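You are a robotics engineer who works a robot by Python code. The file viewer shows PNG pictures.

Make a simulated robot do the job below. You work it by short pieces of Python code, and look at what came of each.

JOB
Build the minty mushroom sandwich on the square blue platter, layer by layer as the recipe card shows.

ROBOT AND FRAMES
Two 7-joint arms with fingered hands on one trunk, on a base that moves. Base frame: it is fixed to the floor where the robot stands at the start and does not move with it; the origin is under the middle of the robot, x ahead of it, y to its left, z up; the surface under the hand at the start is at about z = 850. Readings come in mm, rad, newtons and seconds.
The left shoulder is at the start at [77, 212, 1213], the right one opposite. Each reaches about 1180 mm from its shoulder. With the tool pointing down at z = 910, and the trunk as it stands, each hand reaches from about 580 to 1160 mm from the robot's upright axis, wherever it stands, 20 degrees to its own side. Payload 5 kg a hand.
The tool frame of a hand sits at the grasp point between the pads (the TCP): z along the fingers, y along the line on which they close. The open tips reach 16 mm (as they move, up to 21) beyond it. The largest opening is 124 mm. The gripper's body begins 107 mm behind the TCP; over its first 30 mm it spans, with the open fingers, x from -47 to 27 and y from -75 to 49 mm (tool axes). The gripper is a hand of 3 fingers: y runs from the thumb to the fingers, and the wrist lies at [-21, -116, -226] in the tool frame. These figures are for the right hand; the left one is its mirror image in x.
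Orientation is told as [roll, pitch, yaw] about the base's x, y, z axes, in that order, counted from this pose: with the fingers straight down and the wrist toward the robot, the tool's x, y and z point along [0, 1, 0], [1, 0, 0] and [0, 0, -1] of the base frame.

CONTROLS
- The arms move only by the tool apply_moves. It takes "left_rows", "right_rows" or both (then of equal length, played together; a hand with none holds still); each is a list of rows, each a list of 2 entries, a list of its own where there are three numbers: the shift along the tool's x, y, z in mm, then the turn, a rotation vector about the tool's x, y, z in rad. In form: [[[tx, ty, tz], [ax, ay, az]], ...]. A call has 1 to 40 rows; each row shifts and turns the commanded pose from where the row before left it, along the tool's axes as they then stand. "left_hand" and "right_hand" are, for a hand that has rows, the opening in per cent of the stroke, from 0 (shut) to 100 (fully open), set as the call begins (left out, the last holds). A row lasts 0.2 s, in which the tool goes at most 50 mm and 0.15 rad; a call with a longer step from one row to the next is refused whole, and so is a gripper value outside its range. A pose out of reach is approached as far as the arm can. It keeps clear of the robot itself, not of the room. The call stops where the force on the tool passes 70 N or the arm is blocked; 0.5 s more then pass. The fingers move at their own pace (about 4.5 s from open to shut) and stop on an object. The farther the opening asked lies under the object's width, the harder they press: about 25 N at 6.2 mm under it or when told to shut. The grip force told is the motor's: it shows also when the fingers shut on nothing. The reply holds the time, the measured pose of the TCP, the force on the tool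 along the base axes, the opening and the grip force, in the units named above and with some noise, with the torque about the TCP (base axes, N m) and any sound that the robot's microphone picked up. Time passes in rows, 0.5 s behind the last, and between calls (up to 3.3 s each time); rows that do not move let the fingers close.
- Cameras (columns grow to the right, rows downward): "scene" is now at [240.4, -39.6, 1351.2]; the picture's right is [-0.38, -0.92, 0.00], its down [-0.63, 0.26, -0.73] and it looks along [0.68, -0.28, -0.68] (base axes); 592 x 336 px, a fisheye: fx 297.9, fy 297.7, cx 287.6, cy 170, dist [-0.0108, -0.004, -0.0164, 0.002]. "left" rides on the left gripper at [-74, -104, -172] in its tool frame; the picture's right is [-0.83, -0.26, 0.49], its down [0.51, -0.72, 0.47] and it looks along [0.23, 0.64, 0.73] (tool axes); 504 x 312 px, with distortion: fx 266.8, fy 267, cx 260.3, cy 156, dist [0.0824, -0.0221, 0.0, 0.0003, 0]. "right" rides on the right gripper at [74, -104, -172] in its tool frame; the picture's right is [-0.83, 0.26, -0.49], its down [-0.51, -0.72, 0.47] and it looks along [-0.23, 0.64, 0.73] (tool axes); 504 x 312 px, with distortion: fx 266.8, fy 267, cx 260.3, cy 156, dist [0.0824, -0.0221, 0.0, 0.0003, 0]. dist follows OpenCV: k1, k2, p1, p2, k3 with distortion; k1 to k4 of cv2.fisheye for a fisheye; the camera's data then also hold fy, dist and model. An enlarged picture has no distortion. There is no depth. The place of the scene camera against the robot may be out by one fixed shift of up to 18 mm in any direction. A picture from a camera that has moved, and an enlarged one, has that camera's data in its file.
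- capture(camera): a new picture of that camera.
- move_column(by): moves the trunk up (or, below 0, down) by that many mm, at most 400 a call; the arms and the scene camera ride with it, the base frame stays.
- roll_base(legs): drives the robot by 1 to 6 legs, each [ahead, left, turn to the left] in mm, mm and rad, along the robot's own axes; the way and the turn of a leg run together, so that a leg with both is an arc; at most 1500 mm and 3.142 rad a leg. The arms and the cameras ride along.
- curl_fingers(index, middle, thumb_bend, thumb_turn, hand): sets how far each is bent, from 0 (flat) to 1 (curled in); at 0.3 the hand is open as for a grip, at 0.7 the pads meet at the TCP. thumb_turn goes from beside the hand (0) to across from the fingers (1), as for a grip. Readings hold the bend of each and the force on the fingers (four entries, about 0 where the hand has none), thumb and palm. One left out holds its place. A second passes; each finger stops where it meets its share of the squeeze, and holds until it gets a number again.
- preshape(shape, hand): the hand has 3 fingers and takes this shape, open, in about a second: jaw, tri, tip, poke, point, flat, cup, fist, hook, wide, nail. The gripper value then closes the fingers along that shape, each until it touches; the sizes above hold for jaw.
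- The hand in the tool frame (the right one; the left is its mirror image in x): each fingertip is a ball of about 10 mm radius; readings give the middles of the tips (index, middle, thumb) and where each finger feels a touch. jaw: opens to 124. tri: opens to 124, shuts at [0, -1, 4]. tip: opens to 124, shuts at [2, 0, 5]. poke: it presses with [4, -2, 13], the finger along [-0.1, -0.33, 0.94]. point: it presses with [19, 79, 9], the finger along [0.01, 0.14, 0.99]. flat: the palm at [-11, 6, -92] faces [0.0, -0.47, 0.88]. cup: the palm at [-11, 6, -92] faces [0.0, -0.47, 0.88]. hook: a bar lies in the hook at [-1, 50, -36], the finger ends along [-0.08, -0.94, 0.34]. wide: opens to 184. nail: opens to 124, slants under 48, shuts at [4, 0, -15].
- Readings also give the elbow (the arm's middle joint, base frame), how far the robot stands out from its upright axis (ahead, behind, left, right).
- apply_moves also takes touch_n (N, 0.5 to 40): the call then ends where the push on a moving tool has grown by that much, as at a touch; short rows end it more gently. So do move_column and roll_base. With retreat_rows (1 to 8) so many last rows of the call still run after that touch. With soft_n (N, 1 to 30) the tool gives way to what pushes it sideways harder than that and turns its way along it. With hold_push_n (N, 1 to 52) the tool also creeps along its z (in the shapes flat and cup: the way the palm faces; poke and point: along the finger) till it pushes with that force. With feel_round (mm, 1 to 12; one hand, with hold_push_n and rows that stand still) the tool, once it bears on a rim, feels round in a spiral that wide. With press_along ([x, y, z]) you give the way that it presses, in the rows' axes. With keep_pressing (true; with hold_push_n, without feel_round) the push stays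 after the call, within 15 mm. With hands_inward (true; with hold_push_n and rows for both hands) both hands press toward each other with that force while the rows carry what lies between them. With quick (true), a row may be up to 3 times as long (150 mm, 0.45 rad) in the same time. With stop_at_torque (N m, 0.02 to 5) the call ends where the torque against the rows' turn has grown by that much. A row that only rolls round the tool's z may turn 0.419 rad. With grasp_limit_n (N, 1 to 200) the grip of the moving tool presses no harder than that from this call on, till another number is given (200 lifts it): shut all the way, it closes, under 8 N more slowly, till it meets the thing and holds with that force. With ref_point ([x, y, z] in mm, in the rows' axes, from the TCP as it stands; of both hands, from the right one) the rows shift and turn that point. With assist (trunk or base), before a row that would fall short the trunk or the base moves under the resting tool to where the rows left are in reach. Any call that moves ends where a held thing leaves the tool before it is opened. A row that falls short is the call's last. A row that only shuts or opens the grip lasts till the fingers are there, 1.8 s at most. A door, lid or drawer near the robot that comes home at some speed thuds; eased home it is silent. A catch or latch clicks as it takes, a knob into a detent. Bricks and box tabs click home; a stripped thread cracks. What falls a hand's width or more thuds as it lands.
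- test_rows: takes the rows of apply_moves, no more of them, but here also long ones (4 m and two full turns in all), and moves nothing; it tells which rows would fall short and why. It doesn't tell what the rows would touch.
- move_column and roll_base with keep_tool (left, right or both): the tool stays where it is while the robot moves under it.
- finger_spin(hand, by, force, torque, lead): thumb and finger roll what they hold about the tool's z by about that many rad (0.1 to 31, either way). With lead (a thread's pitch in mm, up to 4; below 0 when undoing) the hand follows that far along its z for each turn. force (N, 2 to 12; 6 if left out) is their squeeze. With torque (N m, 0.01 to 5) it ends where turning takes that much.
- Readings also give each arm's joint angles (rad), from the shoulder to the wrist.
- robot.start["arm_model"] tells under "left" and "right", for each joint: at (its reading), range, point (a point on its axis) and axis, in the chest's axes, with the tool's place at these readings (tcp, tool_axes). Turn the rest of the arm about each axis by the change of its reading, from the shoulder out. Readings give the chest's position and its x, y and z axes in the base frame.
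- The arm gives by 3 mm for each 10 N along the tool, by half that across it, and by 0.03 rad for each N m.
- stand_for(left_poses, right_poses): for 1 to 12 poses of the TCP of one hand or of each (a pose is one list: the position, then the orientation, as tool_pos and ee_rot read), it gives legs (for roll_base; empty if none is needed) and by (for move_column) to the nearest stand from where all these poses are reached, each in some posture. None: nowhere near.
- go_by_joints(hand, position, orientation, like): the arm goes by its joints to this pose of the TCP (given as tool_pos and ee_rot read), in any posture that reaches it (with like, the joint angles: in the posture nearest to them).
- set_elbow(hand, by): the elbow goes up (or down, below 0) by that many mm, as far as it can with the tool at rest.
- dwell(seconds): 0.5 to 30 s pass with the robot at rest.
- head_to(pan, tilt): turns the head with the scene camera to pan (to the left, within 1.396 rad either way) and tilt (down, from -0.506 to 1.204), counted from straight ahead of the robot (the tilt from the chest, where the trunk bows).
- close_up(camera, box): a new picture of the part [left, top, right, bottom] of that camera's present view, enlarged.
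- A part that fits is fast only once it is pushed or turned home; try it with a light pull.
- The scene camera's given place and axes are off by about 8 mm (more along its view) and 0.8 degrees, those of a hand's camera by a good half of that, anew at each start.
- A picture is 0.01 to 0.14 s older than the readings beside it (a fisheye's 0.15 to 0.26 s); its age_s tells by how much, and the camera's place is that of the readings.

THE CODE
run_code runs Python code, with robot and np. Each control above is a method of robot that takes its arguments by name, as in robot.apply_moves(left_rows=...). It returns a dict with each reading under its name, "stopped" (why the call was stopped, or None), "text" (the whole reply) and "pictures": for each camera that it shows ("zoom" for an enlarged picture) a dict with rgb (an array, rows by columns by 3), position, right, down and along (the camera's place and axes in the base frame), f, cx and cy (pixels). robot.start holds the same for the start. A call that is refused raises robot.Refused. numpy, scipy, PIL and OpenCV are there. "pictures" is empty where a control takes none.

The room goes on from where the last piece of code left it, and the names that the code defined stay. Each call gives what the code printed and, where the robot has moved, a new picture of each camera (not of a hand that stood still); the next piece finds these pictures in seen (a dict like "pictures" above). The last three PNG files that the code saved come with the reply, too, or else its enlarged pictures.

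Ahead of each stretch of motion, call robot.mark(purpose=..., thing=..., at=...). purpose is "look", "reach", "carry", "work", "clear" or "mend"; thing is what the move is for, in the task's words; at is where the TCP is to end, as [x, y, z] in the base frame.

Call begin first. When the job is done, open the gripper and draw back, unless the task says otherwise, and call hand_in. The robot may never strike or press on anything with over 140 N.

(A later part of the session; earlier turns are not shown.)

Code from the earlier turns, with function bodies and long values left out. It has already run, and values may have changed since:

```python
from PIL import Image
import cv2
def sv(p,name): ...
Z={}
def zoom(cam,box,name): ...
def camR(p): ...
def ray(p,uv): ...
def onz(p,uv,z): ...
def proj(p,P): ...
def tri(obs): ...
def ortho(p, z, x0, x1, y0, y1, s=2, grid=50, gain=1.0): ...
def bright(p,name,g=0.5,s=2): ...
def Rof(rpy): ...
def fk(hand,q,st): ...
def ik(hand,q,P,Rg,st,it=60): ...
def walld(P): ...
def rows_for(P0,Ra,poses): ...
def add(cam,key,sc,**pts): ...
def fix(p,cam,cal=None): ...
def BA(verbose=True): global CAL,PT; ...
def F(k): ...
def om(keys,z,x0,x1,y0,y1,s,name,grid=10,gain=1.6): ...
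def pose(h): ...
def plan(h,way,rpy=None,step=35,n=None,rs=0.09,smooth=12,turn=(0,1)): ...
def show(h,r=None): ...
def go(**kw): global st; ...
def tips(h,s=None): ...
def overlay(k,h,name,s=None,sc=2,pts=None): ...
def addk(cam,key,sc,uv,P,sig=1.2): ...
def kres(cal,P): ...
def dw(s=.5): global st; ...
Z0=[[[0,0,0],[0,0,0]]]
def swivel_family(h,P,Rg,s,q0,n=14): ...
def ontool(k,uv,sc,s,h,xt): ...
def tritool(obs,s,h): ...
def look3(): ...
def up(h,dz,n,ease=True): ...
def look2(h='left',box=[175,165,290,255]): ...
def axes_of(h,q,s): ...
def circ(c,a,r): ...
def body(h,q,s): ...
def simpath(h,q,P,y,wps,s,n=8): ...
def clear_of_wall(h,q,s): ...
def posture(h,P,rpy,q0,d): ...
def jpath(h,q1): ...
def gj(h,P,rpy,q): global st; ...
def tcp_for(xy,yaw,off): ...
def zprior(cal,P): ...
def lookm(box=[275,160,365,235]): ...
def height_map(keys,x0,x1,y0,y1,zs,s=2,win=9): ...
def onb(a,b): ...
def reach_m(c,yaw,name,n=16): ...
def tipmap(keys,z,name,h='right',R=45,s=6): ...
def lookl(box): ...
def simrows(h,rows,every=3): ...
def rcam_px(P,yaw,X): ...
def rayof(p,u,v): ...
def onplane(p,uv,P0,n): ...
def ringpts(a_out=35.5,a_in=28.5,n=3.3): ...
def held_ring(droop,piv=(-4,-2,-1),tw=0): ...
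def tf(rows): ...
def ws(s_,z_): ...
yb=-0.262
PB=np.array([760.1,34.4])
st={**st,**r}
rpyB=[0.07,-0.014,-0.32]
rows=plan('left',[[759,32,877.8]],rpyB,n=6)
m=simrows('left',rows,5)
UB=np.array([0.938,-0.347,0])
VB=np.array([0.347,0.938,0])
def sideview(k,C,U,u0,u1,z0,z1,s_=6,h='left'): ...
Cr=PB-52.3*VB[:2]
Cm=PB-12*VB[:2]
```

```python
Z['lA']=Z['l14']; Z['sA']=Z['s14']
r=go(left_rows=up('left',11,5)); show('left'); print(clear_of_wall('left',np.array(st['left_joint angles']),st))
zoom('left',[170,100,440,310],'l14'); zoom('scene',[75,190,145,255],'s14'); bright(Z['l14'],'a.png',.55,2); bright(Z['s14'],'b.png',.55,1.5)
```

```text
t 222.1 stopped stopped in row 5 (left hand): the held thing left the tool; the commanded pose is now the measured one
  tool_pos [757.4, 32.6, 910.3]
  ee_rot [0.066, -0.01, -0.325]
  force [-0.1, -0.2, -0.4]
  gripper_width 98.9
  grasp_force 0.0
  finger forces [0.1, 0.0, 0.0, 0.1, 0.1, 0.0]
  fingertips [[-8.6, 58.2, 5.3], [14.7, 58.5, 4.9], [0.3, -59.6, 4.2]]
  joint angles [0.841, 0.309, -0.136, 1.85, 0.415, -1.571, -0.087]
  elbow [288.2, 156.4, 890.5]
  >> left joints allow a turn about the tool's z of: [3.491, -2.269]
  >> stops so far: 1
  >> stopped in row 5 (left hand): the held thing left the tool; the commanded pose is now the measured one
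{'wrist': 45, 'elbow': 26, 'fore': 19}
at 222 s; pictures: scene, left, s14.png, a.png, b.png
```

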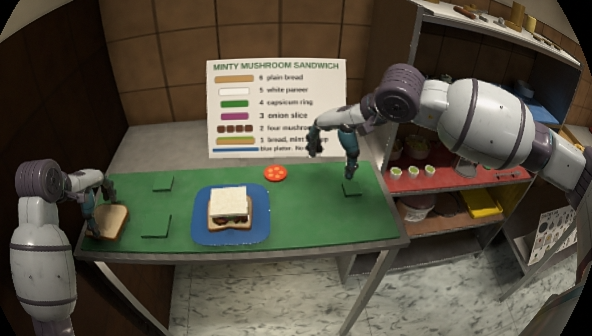

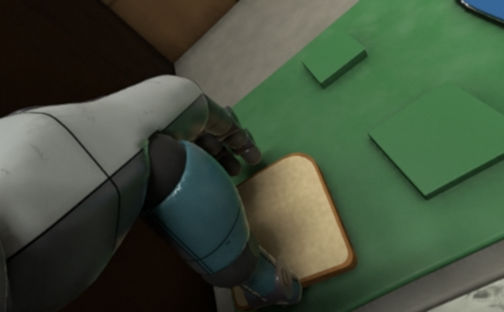

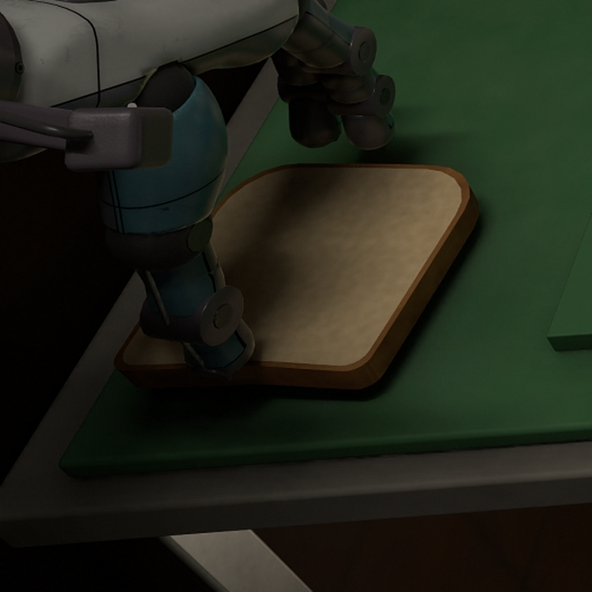

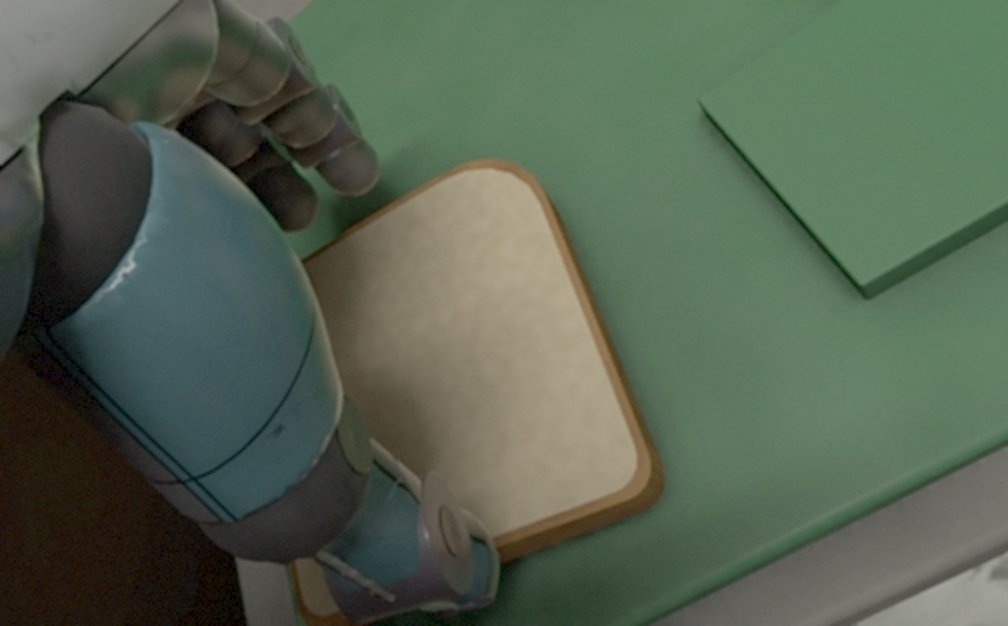

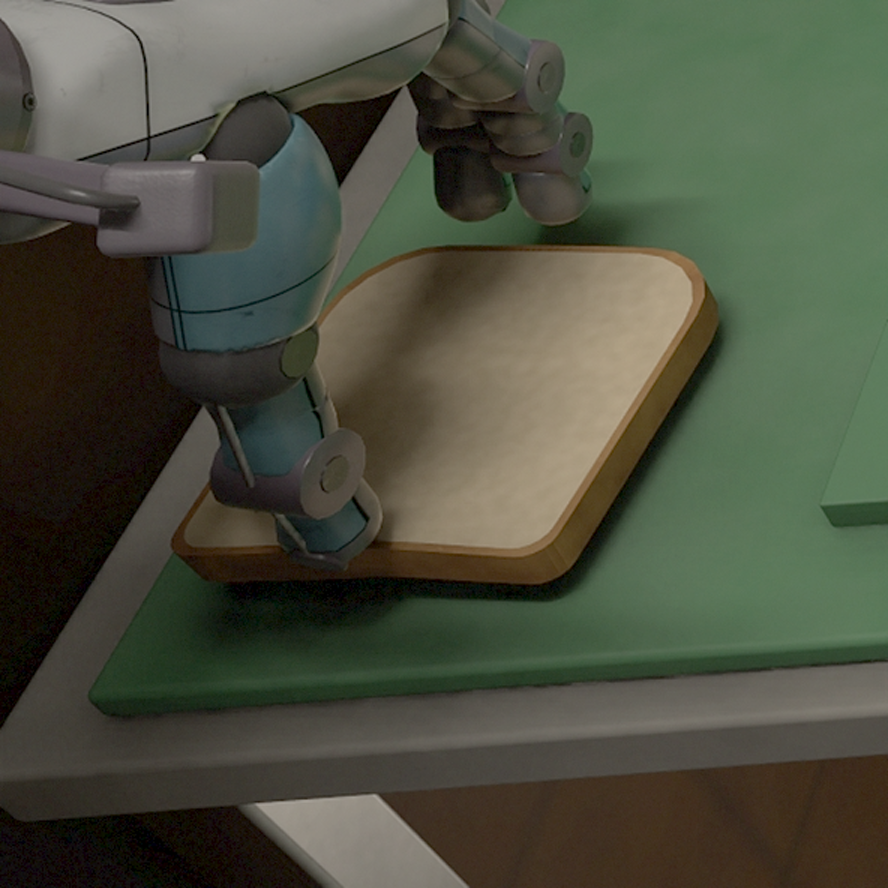

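```python
tipmap(['l14','s14'],886,'map',h='left',R=80,s=5)
```

```text
at 222 s; pictures: map.png
```

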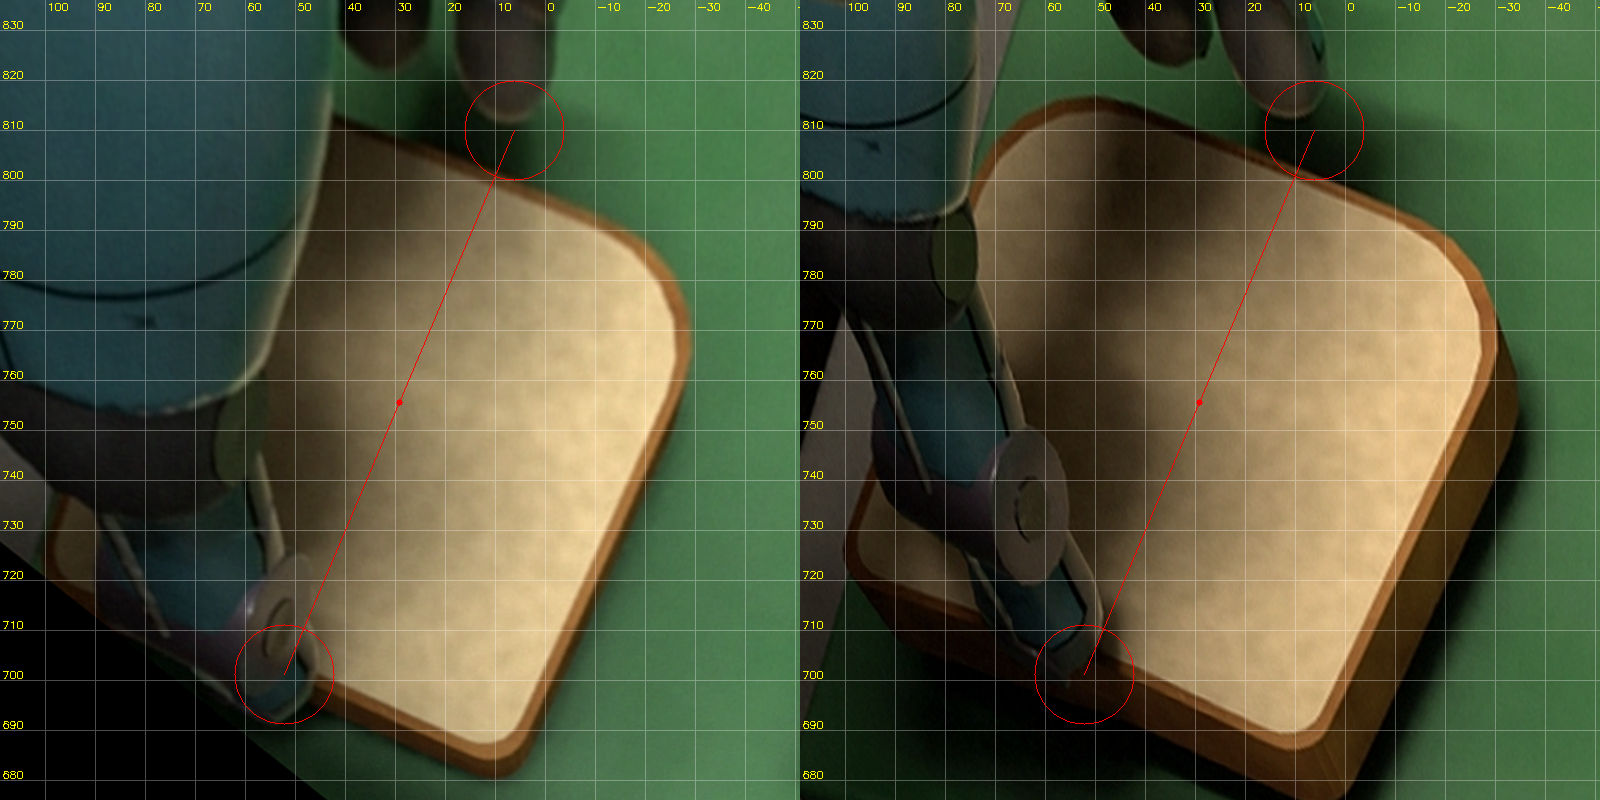

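```python
PB=np.array([755.6,34.4]); rpyB=[0.058,-0.002,-0.325]
robot.mark(purpose='mend',thing='plain bread',at=[754.7,32.2,877])
rows=plan('left',[[754.7,32.2,905]],rpyB,n=4)
Rn=Rof(rpyB); u_=np.linspace(0,1,7); rows+=[[(Rn.T@np.array([0,0,-28*d_])).tolist(),[0,0,0]] for d_ in np.diff(3*u_**2-2*u_**3)]
m=simrows('left',rows,5)
if m>=14:
    r=go(left_rows=rows,left_hand=100); show('left'); print(clear_of_wall('left',np.array(st['left_joint angles']),st)); print(tips('left').round(1))
    zoom('left',[170,100,440,310],'l14'); zoom('scene',[75,190,145,255],'s14'); tipmap(['l14','s14'],886,'map',h='left',R=85,s=4)
```

```text
0 [757.  33. 909.] 0.0 [ 0.84  0.31 -0.14  1.85  0.42 -1.57 -0.09] {'wrist': 45, 'elbow': 26, 'fore': 19}
5 [755.  32. 898.] 0.0001 [ 0.82  0.31 -0.14  1.84  0.42 -1.56 -0.09] {'wrist': 45, 'elbow': 28, 'fore': 19}
9 [755.  32. 877.] 0.0 [ 0.8   0.3  -0.14  1.82  0.41 -1.52 -0.1 ] {'wrist': 45, 'elbow': 32, 'fore': 21}
t 224.5 stopped None
  tool_pos [754.5, 32.4, 878.3]
  ee_rot [0.059, -0.001, -0.324]
  force [-0.5, 0.9, 0.5]
  gripper_width 118.6
  grasp_force 0.0
  finger forces [0.0, 0.3, 0.0, 0.0, 0.0, 0.0]
  fingertips [[-9.6, 69.9, 3.8], [16.1, 72.1, 5.1], [0.7, -71.5, 1.7]]
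  joint angles [0.803, 0.307, -0.14, 1.824, 0.41, -1.518, -0.098]
  elbow [272.5, 156.1, 881.9]
  >> left_touch: [-, [9.9, 74.8, 15.8], -]
  >> left joints allow a turn about the tool's z of: [3.316, -2.443]
  >> stops so far: 1
{'wrist': 44, 'elbow': 31, 'fore': 20}
[[817.8   1.3 874. ]
 [828.1  25.  874.2]
 [687.   55.9 876.6]]
at 225 s; pictures: scene, left, l14.png, s14.png, map.png
```

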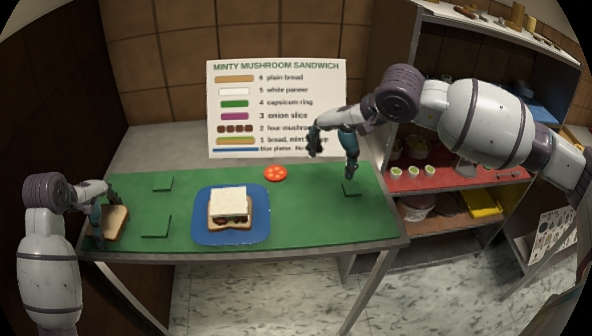

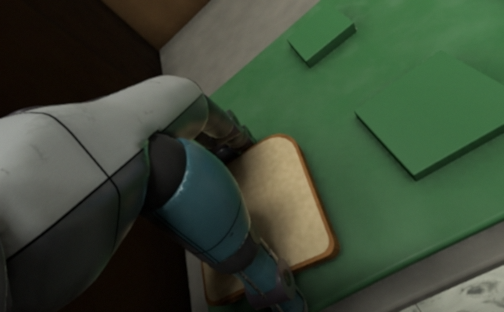

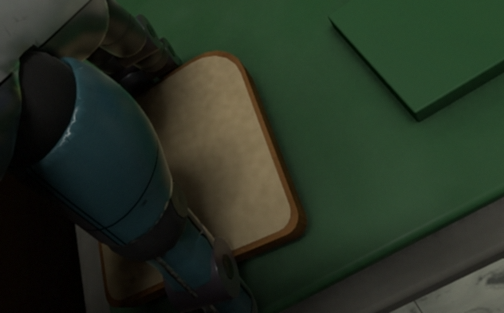

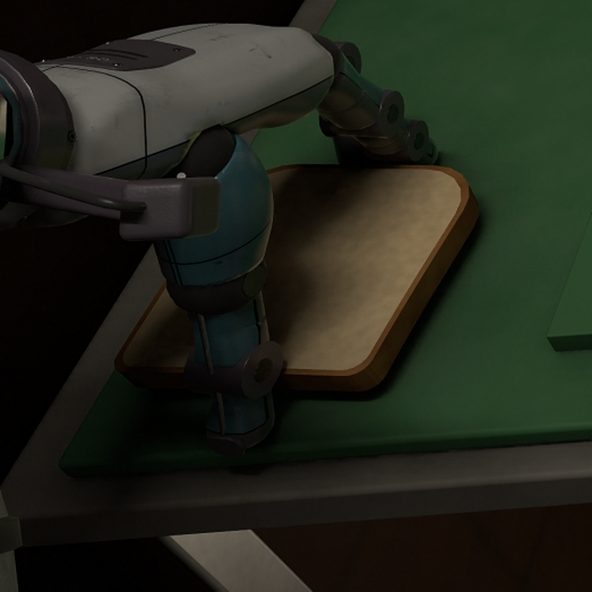

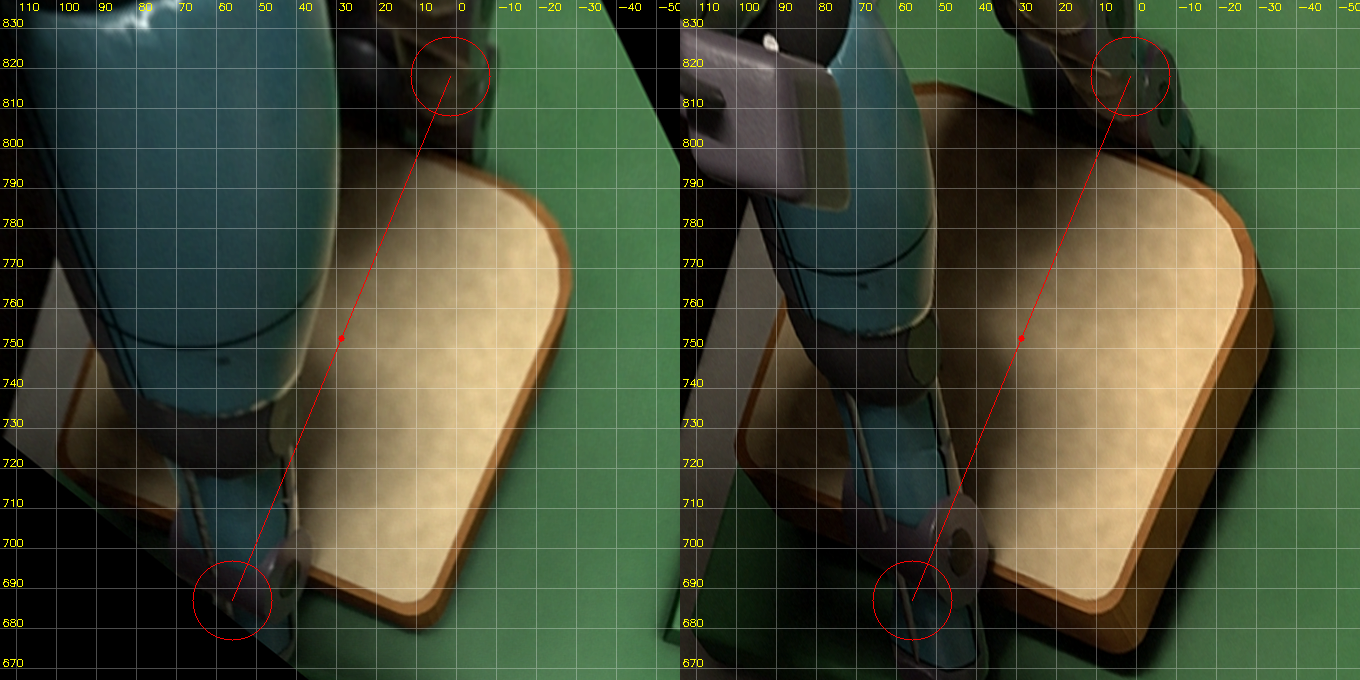

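```python
r=go(left_rows=Z0*5,left_hand=66,grasp_limit_n=3.0); show('left'); print(tips('left').round(1))
zoom('left',[170,100,440,310],'l14'); zoom('scene',[75,190,145,255],'s14'); bright(Z['l14'],'a.png',.55,2); bright(Z['s14'],'b.png',.55,1.5)
```

```text
t 226.8 stopped None
  tool_pos [754.8, 31.4, 878.3]
  ee_rot [0.058, -0.004, -0.324]
  force [0.8, -1.0, 1.5]
  gripper_width 80.6
  grasp_force 1.5
  finger forces [1.6, 0.1, 0.0, 0.1, 0.8, 0.1]
  fingertips [[-7.9, 50.2, 4.6], [15.0, 50.3, 5.0], [-0.4, -50.8, 3.9]]
  joint angles [0.803, 0.307, -0.14, 1.826, 0.412, -1.518, -0.096]
  elbow [272.5, 156.1, 881.9]
  >> left_mean force: [0.28, -0.03, 1.57]
  >> left_touch: [[-13.8, 54.5, 15.0], -, [-4.6, -58.1, 15.1]]
  >> right_mean force: [-0.17, -0.07, 0.0]
  >> left joints allow a turn about the tool's z of: [3.316, -2.443]
  >> stops so far: 1
[[800.    8.2 873.5]
 [807.4  29.9 874.4]
 [706.6  47.4 874.2]]
at 227 s; pictures: scene, left, s14.png, a.png, b.png
```

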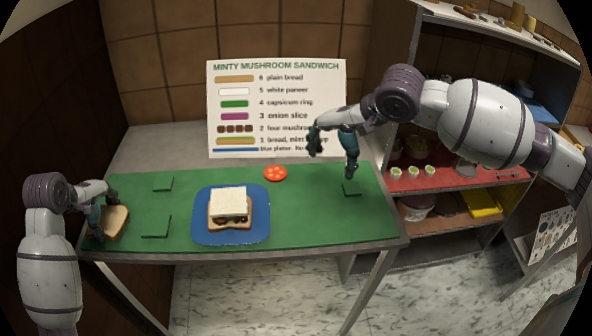

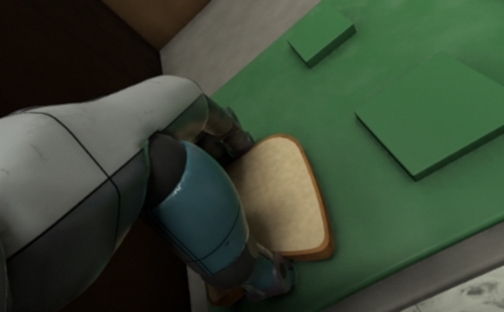

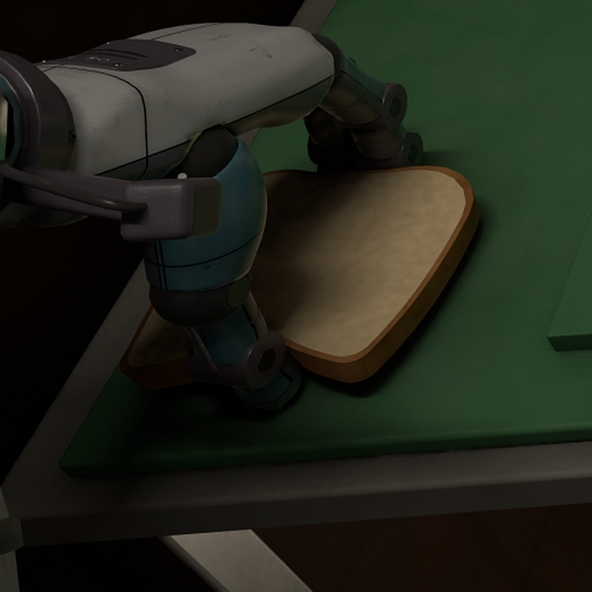

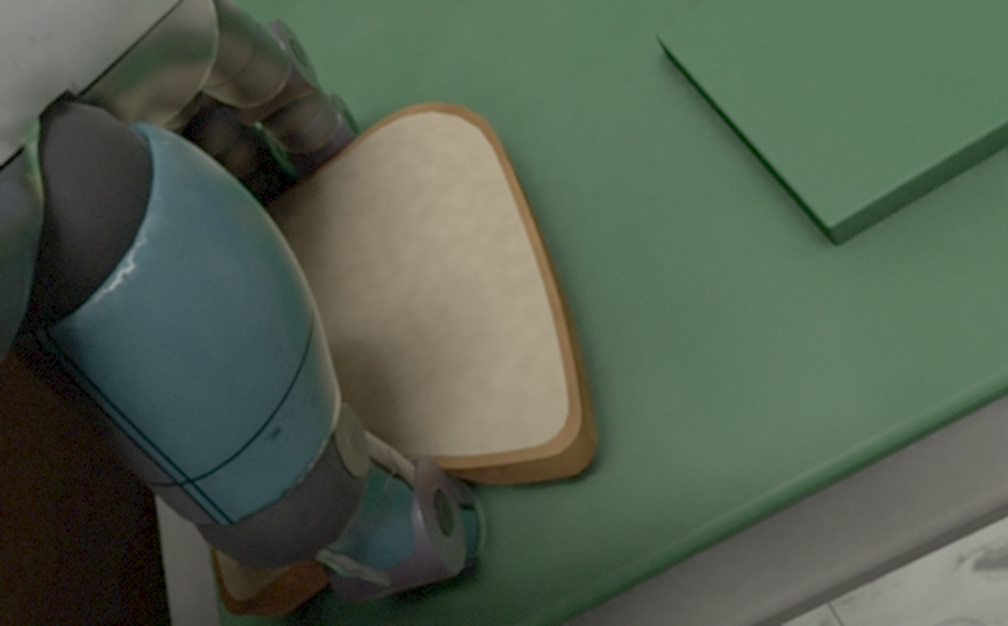

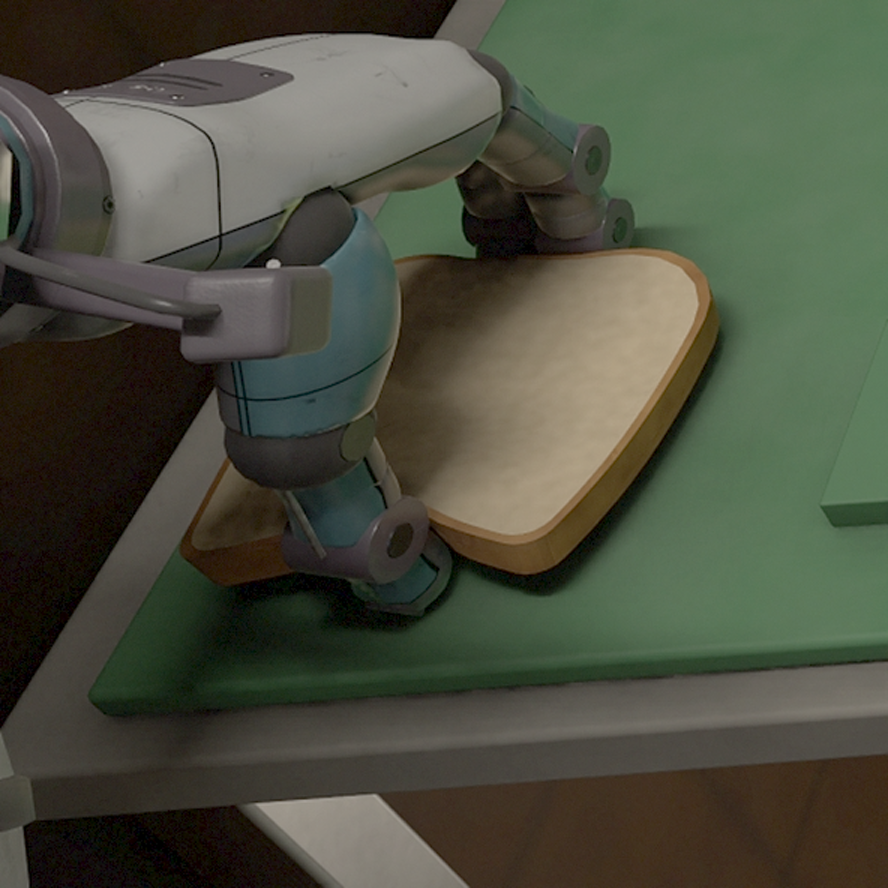

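```python
r=go(left_rows=up('left',12,3)); print(st['stopped'],st['left_tool_pos'],st['left_gripper_width'],st['left_grasp_force'])
zoom('scene',[75,190,145,255],'sA'); bright(Z['sA'],'c.png',.55,1.2)
if st['stopped'] is None:
    r=go(left_rows=up('left',13,5,ease=False)+Z0*2,left_hand=0,grasp_limit_n=3.5); show('left'); print(clear_of_wall('left',np.array(st['left_joint angles']),st))
zoom('left',[170,100,440,310],'l14'); zoom('scene',[75,190,145,255],'s14'); bright(Z['sA'],'c.png',.55,1.2); bright(Z['l14'],'a.png',.55,2); bright(Z['s14'],'b.png',.55,1.5)
```

```text
None [755.4, 32.7, 889.7] 78.4 0.1
t 229.7 stopped None
  tool_pos [756.4, 32.9, 902.4]
  ee_rot [0.057, -0.003, -0.324]
  force [-0.2, -0.1, 0.4]
  gripper_width 56.2
  grasp_force 3.4
  finger forces [0.0, 0.0, 0.1, 0.0, 0.0, 0.0]
  fingertips [[-8.7, 36.9, 5.0], [14.8, 36.2, 4.0], [-0.7, -37.8, 4.3]]
  joint angles [0.833, 0.312, -0.138, 1.843, 0.422, -1.566, -0.087]
  elbow [285.0, 159.4, 887.1]
  >> left_mean force: [-0.16, -0.08, 0.16]
  >> right_mean force: [0.37, -0.22, 0.28]
  >> left joints allow a turn about the tool's z of: [3.316, -2.269]
  >> stops so far: 1
{'wrist': 44, 'elbow': 25, 'fore': 18}
at 230 s; pictures: scene, left, c.png, a.png, b.png
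```

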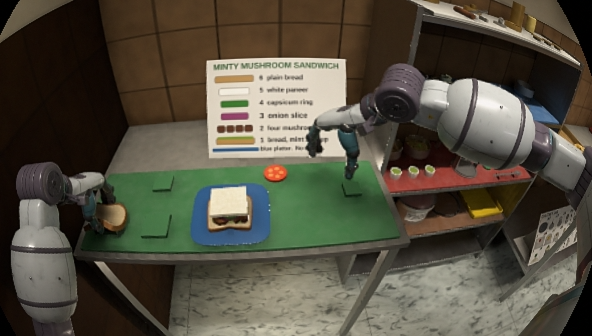

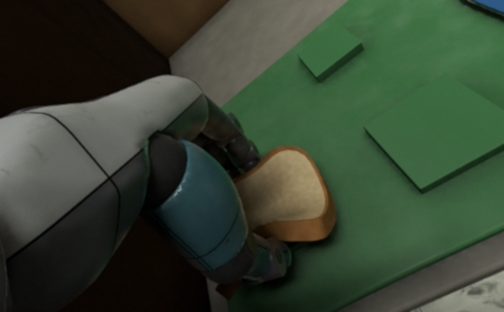

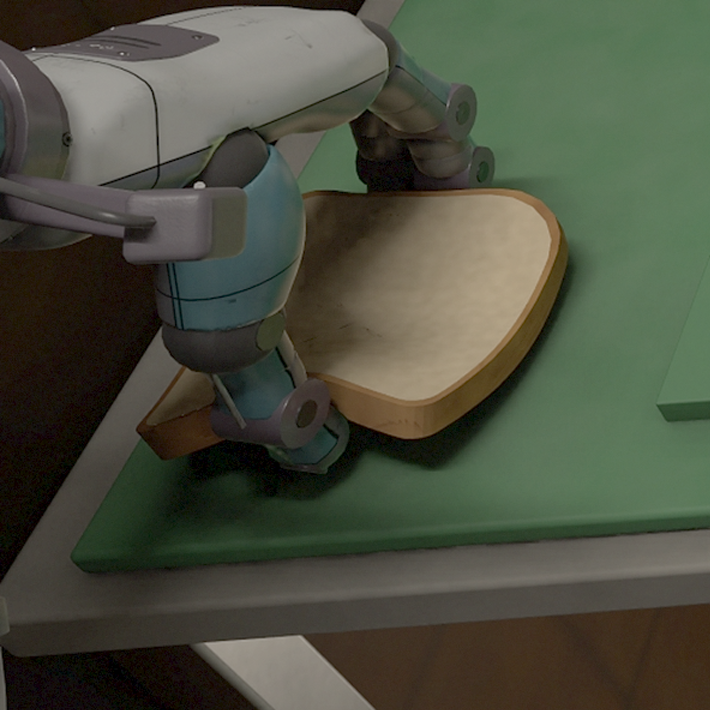

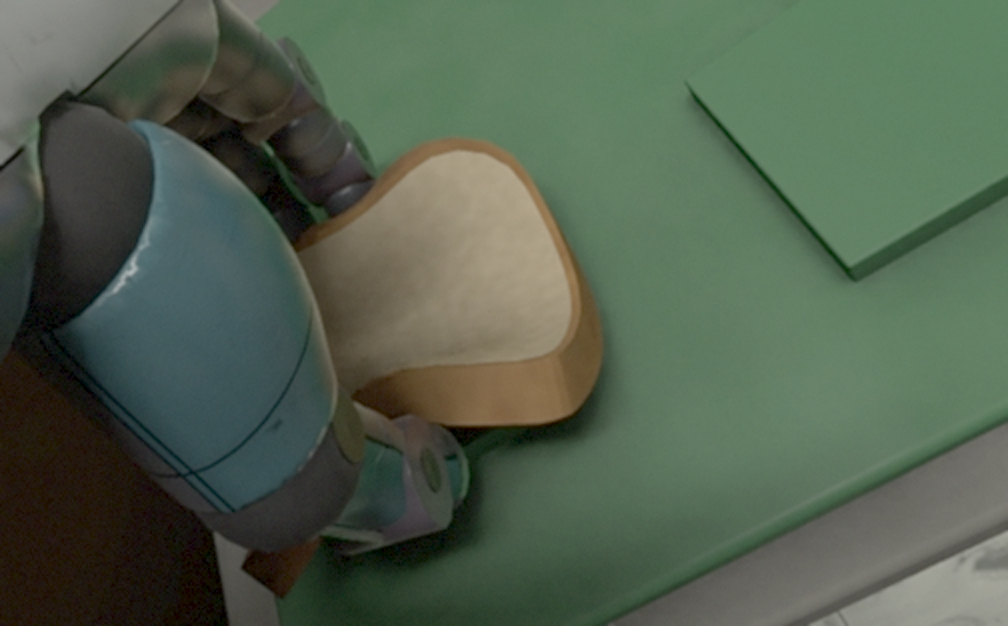

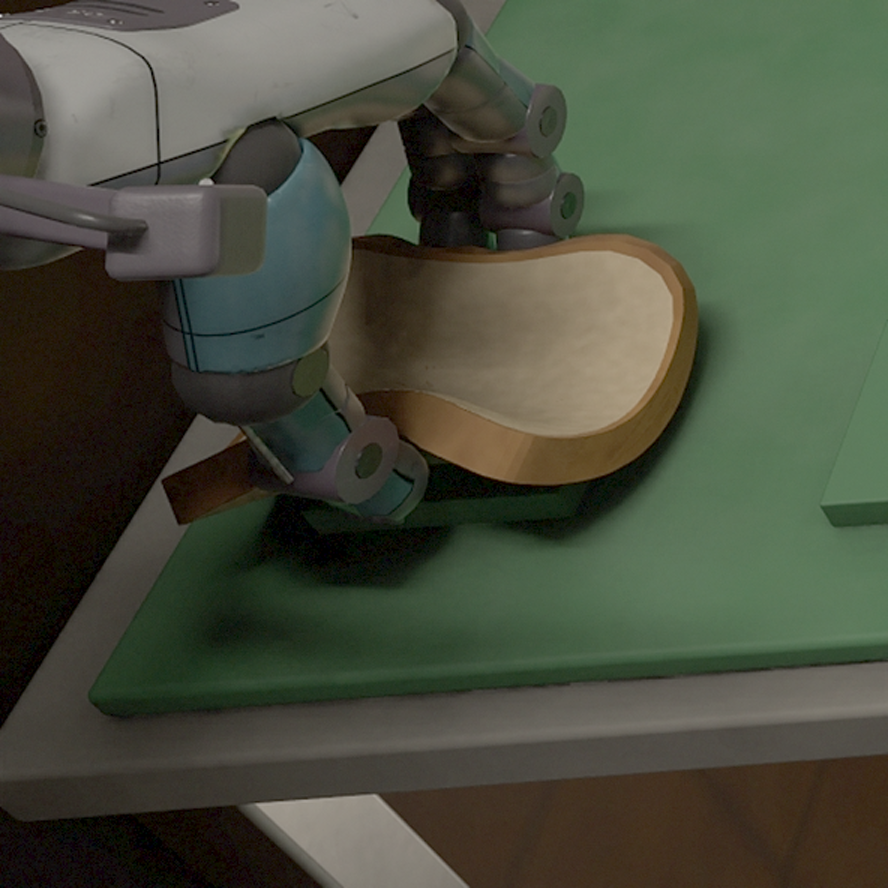

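```python
robot.mark(purpose='carry',thing='plain bread',at=[684,-293,950])
rows=plan('left',[[756.4,32,922],[756,27,938]],rpyB,n=8,smooth=4); m=simrows('left',rows,4)
if m>=14:
    r=go(left_rows=rows,grasp_limit_n=2.5); show('left'); print(clear_of_wall('left',np.array(st['left_joint angles']),st))
    zoom('left',[170,100,440,310],'l14'); zoom('scene',[72,180,145,250],'s14'); overlay('l14','left','a'); overlay('s14','left','b',sc=1.5)
```

```text
0 [756.  33. 904.] 0.0 [ 0.83  0.31 -0.14  1.84  0.42 -1.57 -0.09] {'wrist': 44, 'elbow': 26, 'fore': 18}
4 [756.  30. 927.] 0.0 [ 0.86  0.31 -0.14  1.86  0.43 -1.61 -0.07] {'wrist': 47, 'elbow': 22, 'fore': 18}
7 [756.  27. 938.] 0.0 [ 0.88  0.31 -0.14  1.87  0.43 -1.63 -0.07] {'wrist': 50, 'elbow': 22, 'fore': 20}
t 231.8 stopped None
  tool_pos [754.6, 26.0, 938.7]
  ee_rot [0.057, -0.003, -0.324]
  force [0.5, -0.4, 0.3]
  gripper_width 33.2
  grasp_force 2.2
  finger forces [0.0, 0.0, 0.1, 0.0, 0.0, 0.1]
  fingertips [[-7.6, 25.6, 5.1], [16.1, 26.7, 5.8], [-1.3, -28.1, 4.1]]
  joint angles [0.88, 0.309, -0.143, 1.871, 0.429, -1.635, -0.063]
  elbow [302.3, 156.7, 902.9]
  >> left joints allow a turn about the tool's z of: [3.491, -2.094]
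  >> stops so far: 1
{'wrist': 51, 'elbow': 21, 'fore': 20}
at 232 s; pictures: scene, left, s14.png, a.png, b.png
```

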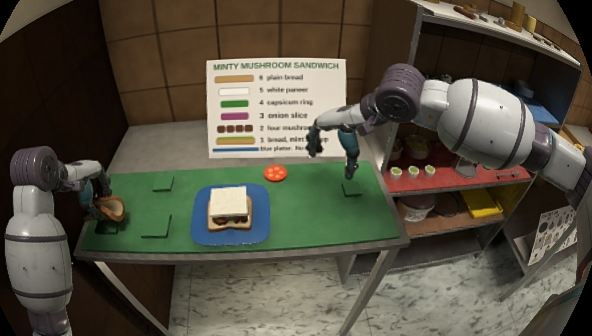

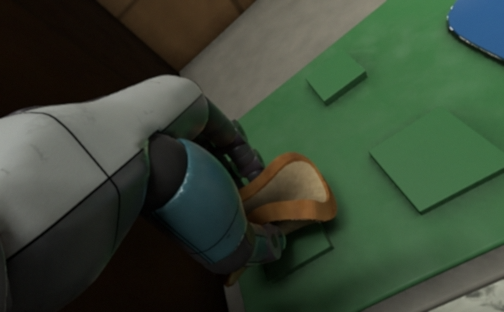

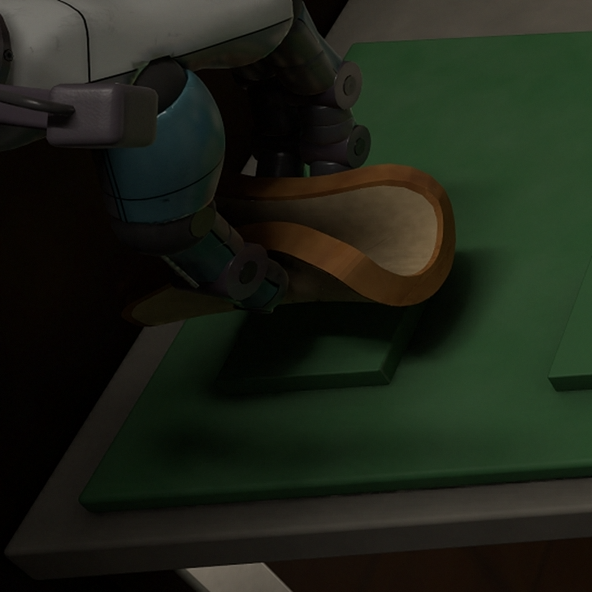

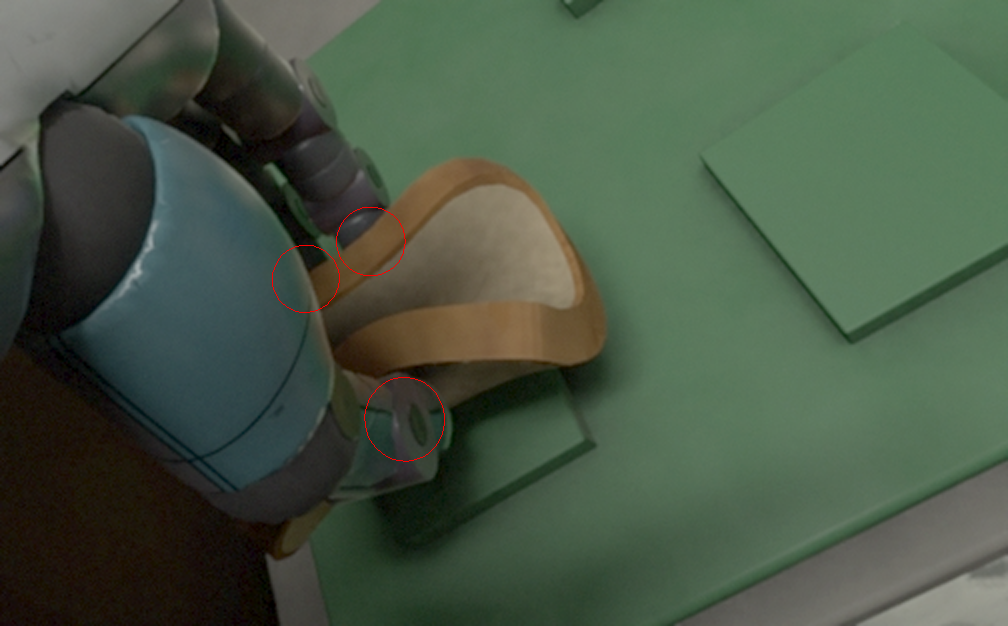

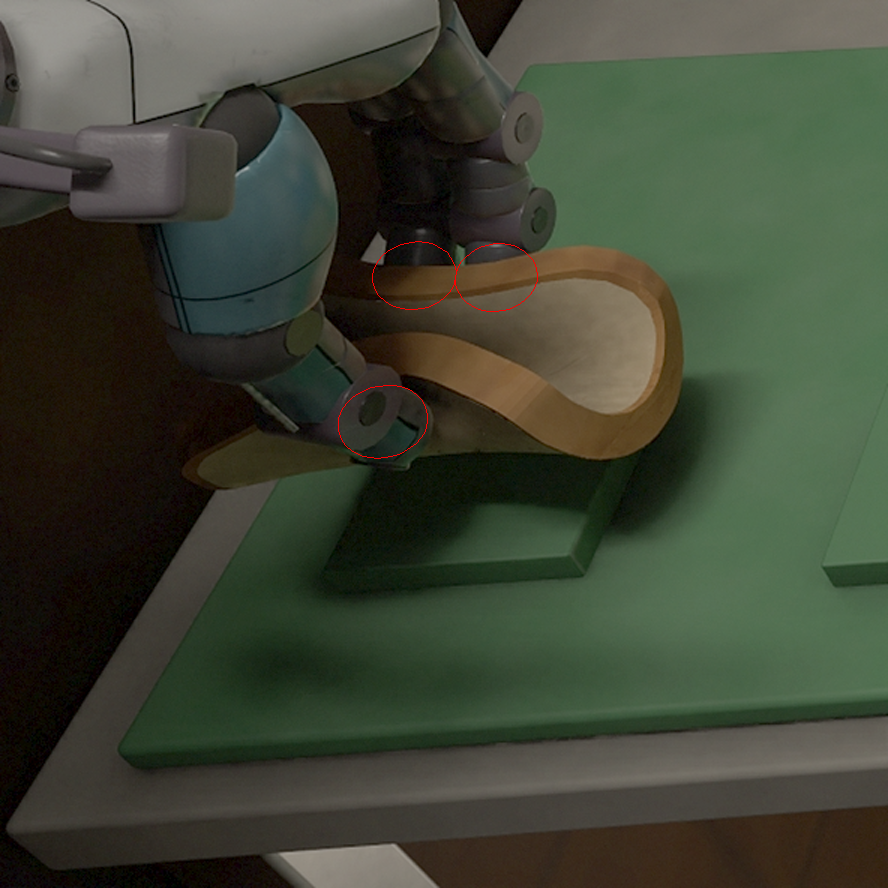

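```python
Cb=np.array(st['left_tool_pos'][:2])+2.3*VB[:2]
Image.fromarray(np.vstack([np.hstack([sideview(k,Cb-d_*VB[:2],UB,-75,75,875,965,5) for k in ('s14','l14')]) for d_ in (50,55)])).save('side.png')
T=tcp_for((683.5,-292),yb,(2,-1)); print(T)
rows=plan('left',[[745,-40,962],[720,-140,976],[T[0],T[1],976]],[0.03,-0.005,yb],n=18)
m=simrows('left',rows,3); print(m,robot.test_rows(left_rows=rows)['text'][:200])
fam=swivel_family('left',[T[0],T[1],976],Rof([0.03,-0.005,yb]),st,np.array([1.126,0.22,-0.853,1.908,0.319,-1.677,0.709]),n=4)
for o in fam: print('  ',o[0].round(2),o[1][3].round(0),clear_of_wall('left',o[0],st))
```

```text
[ 683.948 -294.191]
0 [754.  23. 940.] 0.0 [ 0.88  0.31 -0.15  1.87  0.43 -1.64 -0.06] {'wrist': 54, 'elbow': 23, 'fore': 23}
3 [749. -13. 953.] 0.0 [ 0.9   0.27 -0.19  1.9   0.38 -1.68 -0.01] {'wrist': 89, 'elbow': 40, 'fore': 52}
6 [735. -80. 968.] 0.0 [ 0.92  0.19 -0.27  1.94  0.3  -1.73  0.08] {'wrist': 154, 'elbow': 76, 'fore': 108}
9 [ 716. -159.  976.] 0.0 [ 0.93  0.1  -0.38  1.97  0.19 -1.78  0.17] {'wrist': 233, 'elbow': 121, 'fore': 176}
12 [ 698. -233.  976.] 0.0 [ 0.94  0.01 -0.48  1.95  0.09 -1.8   0.26] {'wrist': 308, 'elbow': 165, 'fore': 239}
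15 [ 687. -283.  976.] 0.0 [ 0.95 -0.05 -0.54  1.93  0.03 -1.81  0.31] {'wrist': 358, 'elbow': 193, 'fore': 283}
17 [ 684. -294.  976.] 0.0 [ 0.95 -0.06 -0.56  1.92  0.02 -1.81  0.32] {'wrist': 369, 'elbow': 200, 'fore': 292}
23 every row is in reach
left fingertips at the last pose, as now bent (base frame): [[704.0, -309.0, 969.0], [712.0, -285.0, 970.0], [658.0, -288.0, 971.0]]
   [ 1.33  0.31 -1.03  1.92  0.48 -1.66  0.88] [ 442.  135. 1026.] {'wrist': 364, 'elbow': 2, 'fore': 213}
   [ 1.27  0.28 -0.97  1.92  0.43 -1.69  0.82] [ 431.  120. 1005.] {'wrist': 364, 'elbow': 18, 'fore': 219}
   [ 1.22  0.24 -0.91  1.92  0.38 -1.72  0.76] [420. 105. 986.] {'wrist': 364, 'elbow': 35, 'fore': 226}
   [ 1.17  0.2  -0.85  1.92  0.33 -1.74  0.7 ] [408.  87. 968.] {'wrist': 364, 'elbow': 55, 'fore': 233}
   [ 1.17  0.2  -0.85  1.92  0.33 -1.74  0.7 ] [408.  87. 968.] {'wrist': 364, 'elbow': 55, 'fore': 233}
   [ 1.13  0.16 -0.79  1.92  0.28 -1.76  0.64] [396.  69. 951.] {'wrist': 364, 'elbow': 77, 'fore': 242}
   [ 1.08  0.12 -0.74  1.92  0.22 -1.78  0.57] [383.  49. 937.] {'wrist': 365, 'elbow': 101, 'fore': 251}
   [ 1.04  0.07 -0.69  1.92  0.17 -1.79  0.5 ] [370.  28. 924.] {'wrist': 366, 'elbow': 127, 'fore': 261}
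at 232 s; pictures: scene, side.png
```

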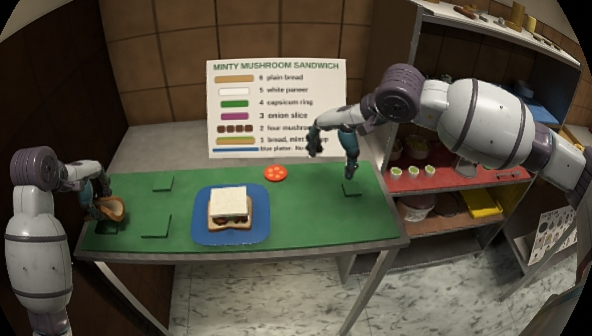

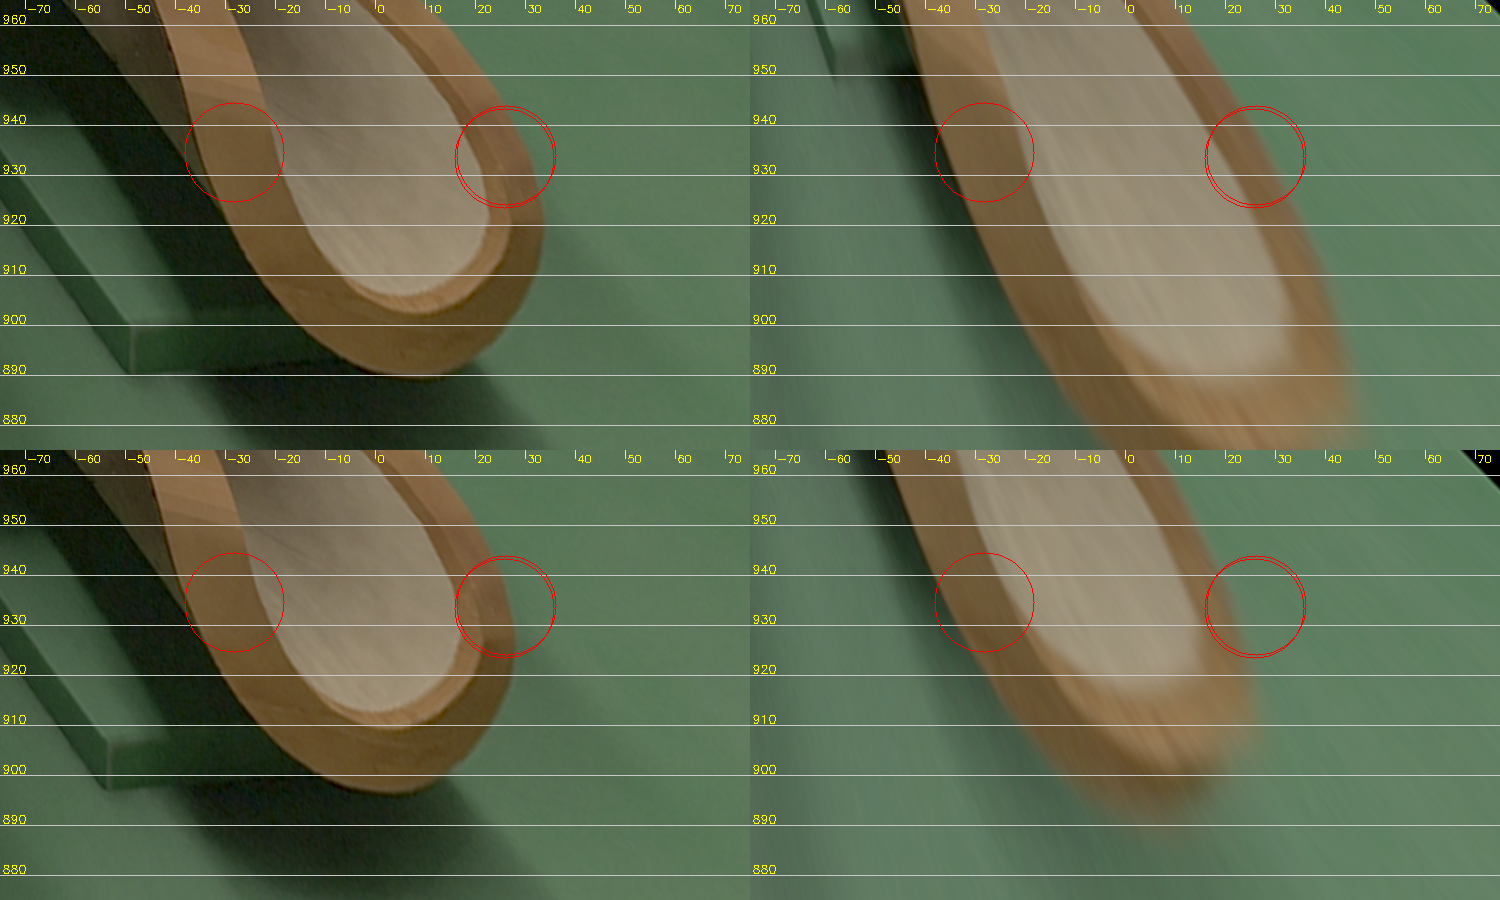

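```python
T=tcp_for((683.5,-292),yb,(1,0)); rpyT=[0.05,-0.012,yb]
rows=plan('left',[[745,-40,958],[720,-140,972],[T[0],T[1],972]],rpyT,n=18)
robot.mark(purpose='carry',thing='plain bread',at=[float(T[0]),float(T[1]),955])
r=go(left_rows=rows); show('left'); print(clear_of_wall('left',np.array(st['left_joint angles']),st))
zoom('left',[170,100,440,310],'l14'); zoom('scene',[178,150,278,245],'s14'); zoom('right',[0,0,190,118],'r14')
bright(Z['l14'],'a.png',.6,2); bright(Z['s14'],'b.png',.6,1.5); bright(Z['r14'],'c.png',.6,2)
```

```text
t 236.0 stopped None
  tool_pos [682.0, -292.7, 970.1]
  ee_rot [0.057, -0.013, -0.262]
  force [-0.2, -0.4, 0.2]
  gripper_width 20.0
  grasp_force 1.7
  finger forces [0.0, 0.1, 0.0, 0.1, 0.0, 0.2]
  fingertips [[-8.8, 17.4, 3.6], [16.1, 16.3, 4.4], [0.2, -18.6, 3.1]]
  joint angles [1.206, 0.232, -0.906, 1.922, 0.346, -1.73, 0.742]
  elbow [414.4, 99.6, 975.8]
  >> left joints allow a turn about the tool's z of: [4.014, -0.524]
  >> stops so far: 1
{'wrist': 368, 'elbow': 40, 'fore': 230}
at 236 s; pictures: scene, left, a.png, b.png, c.png
```

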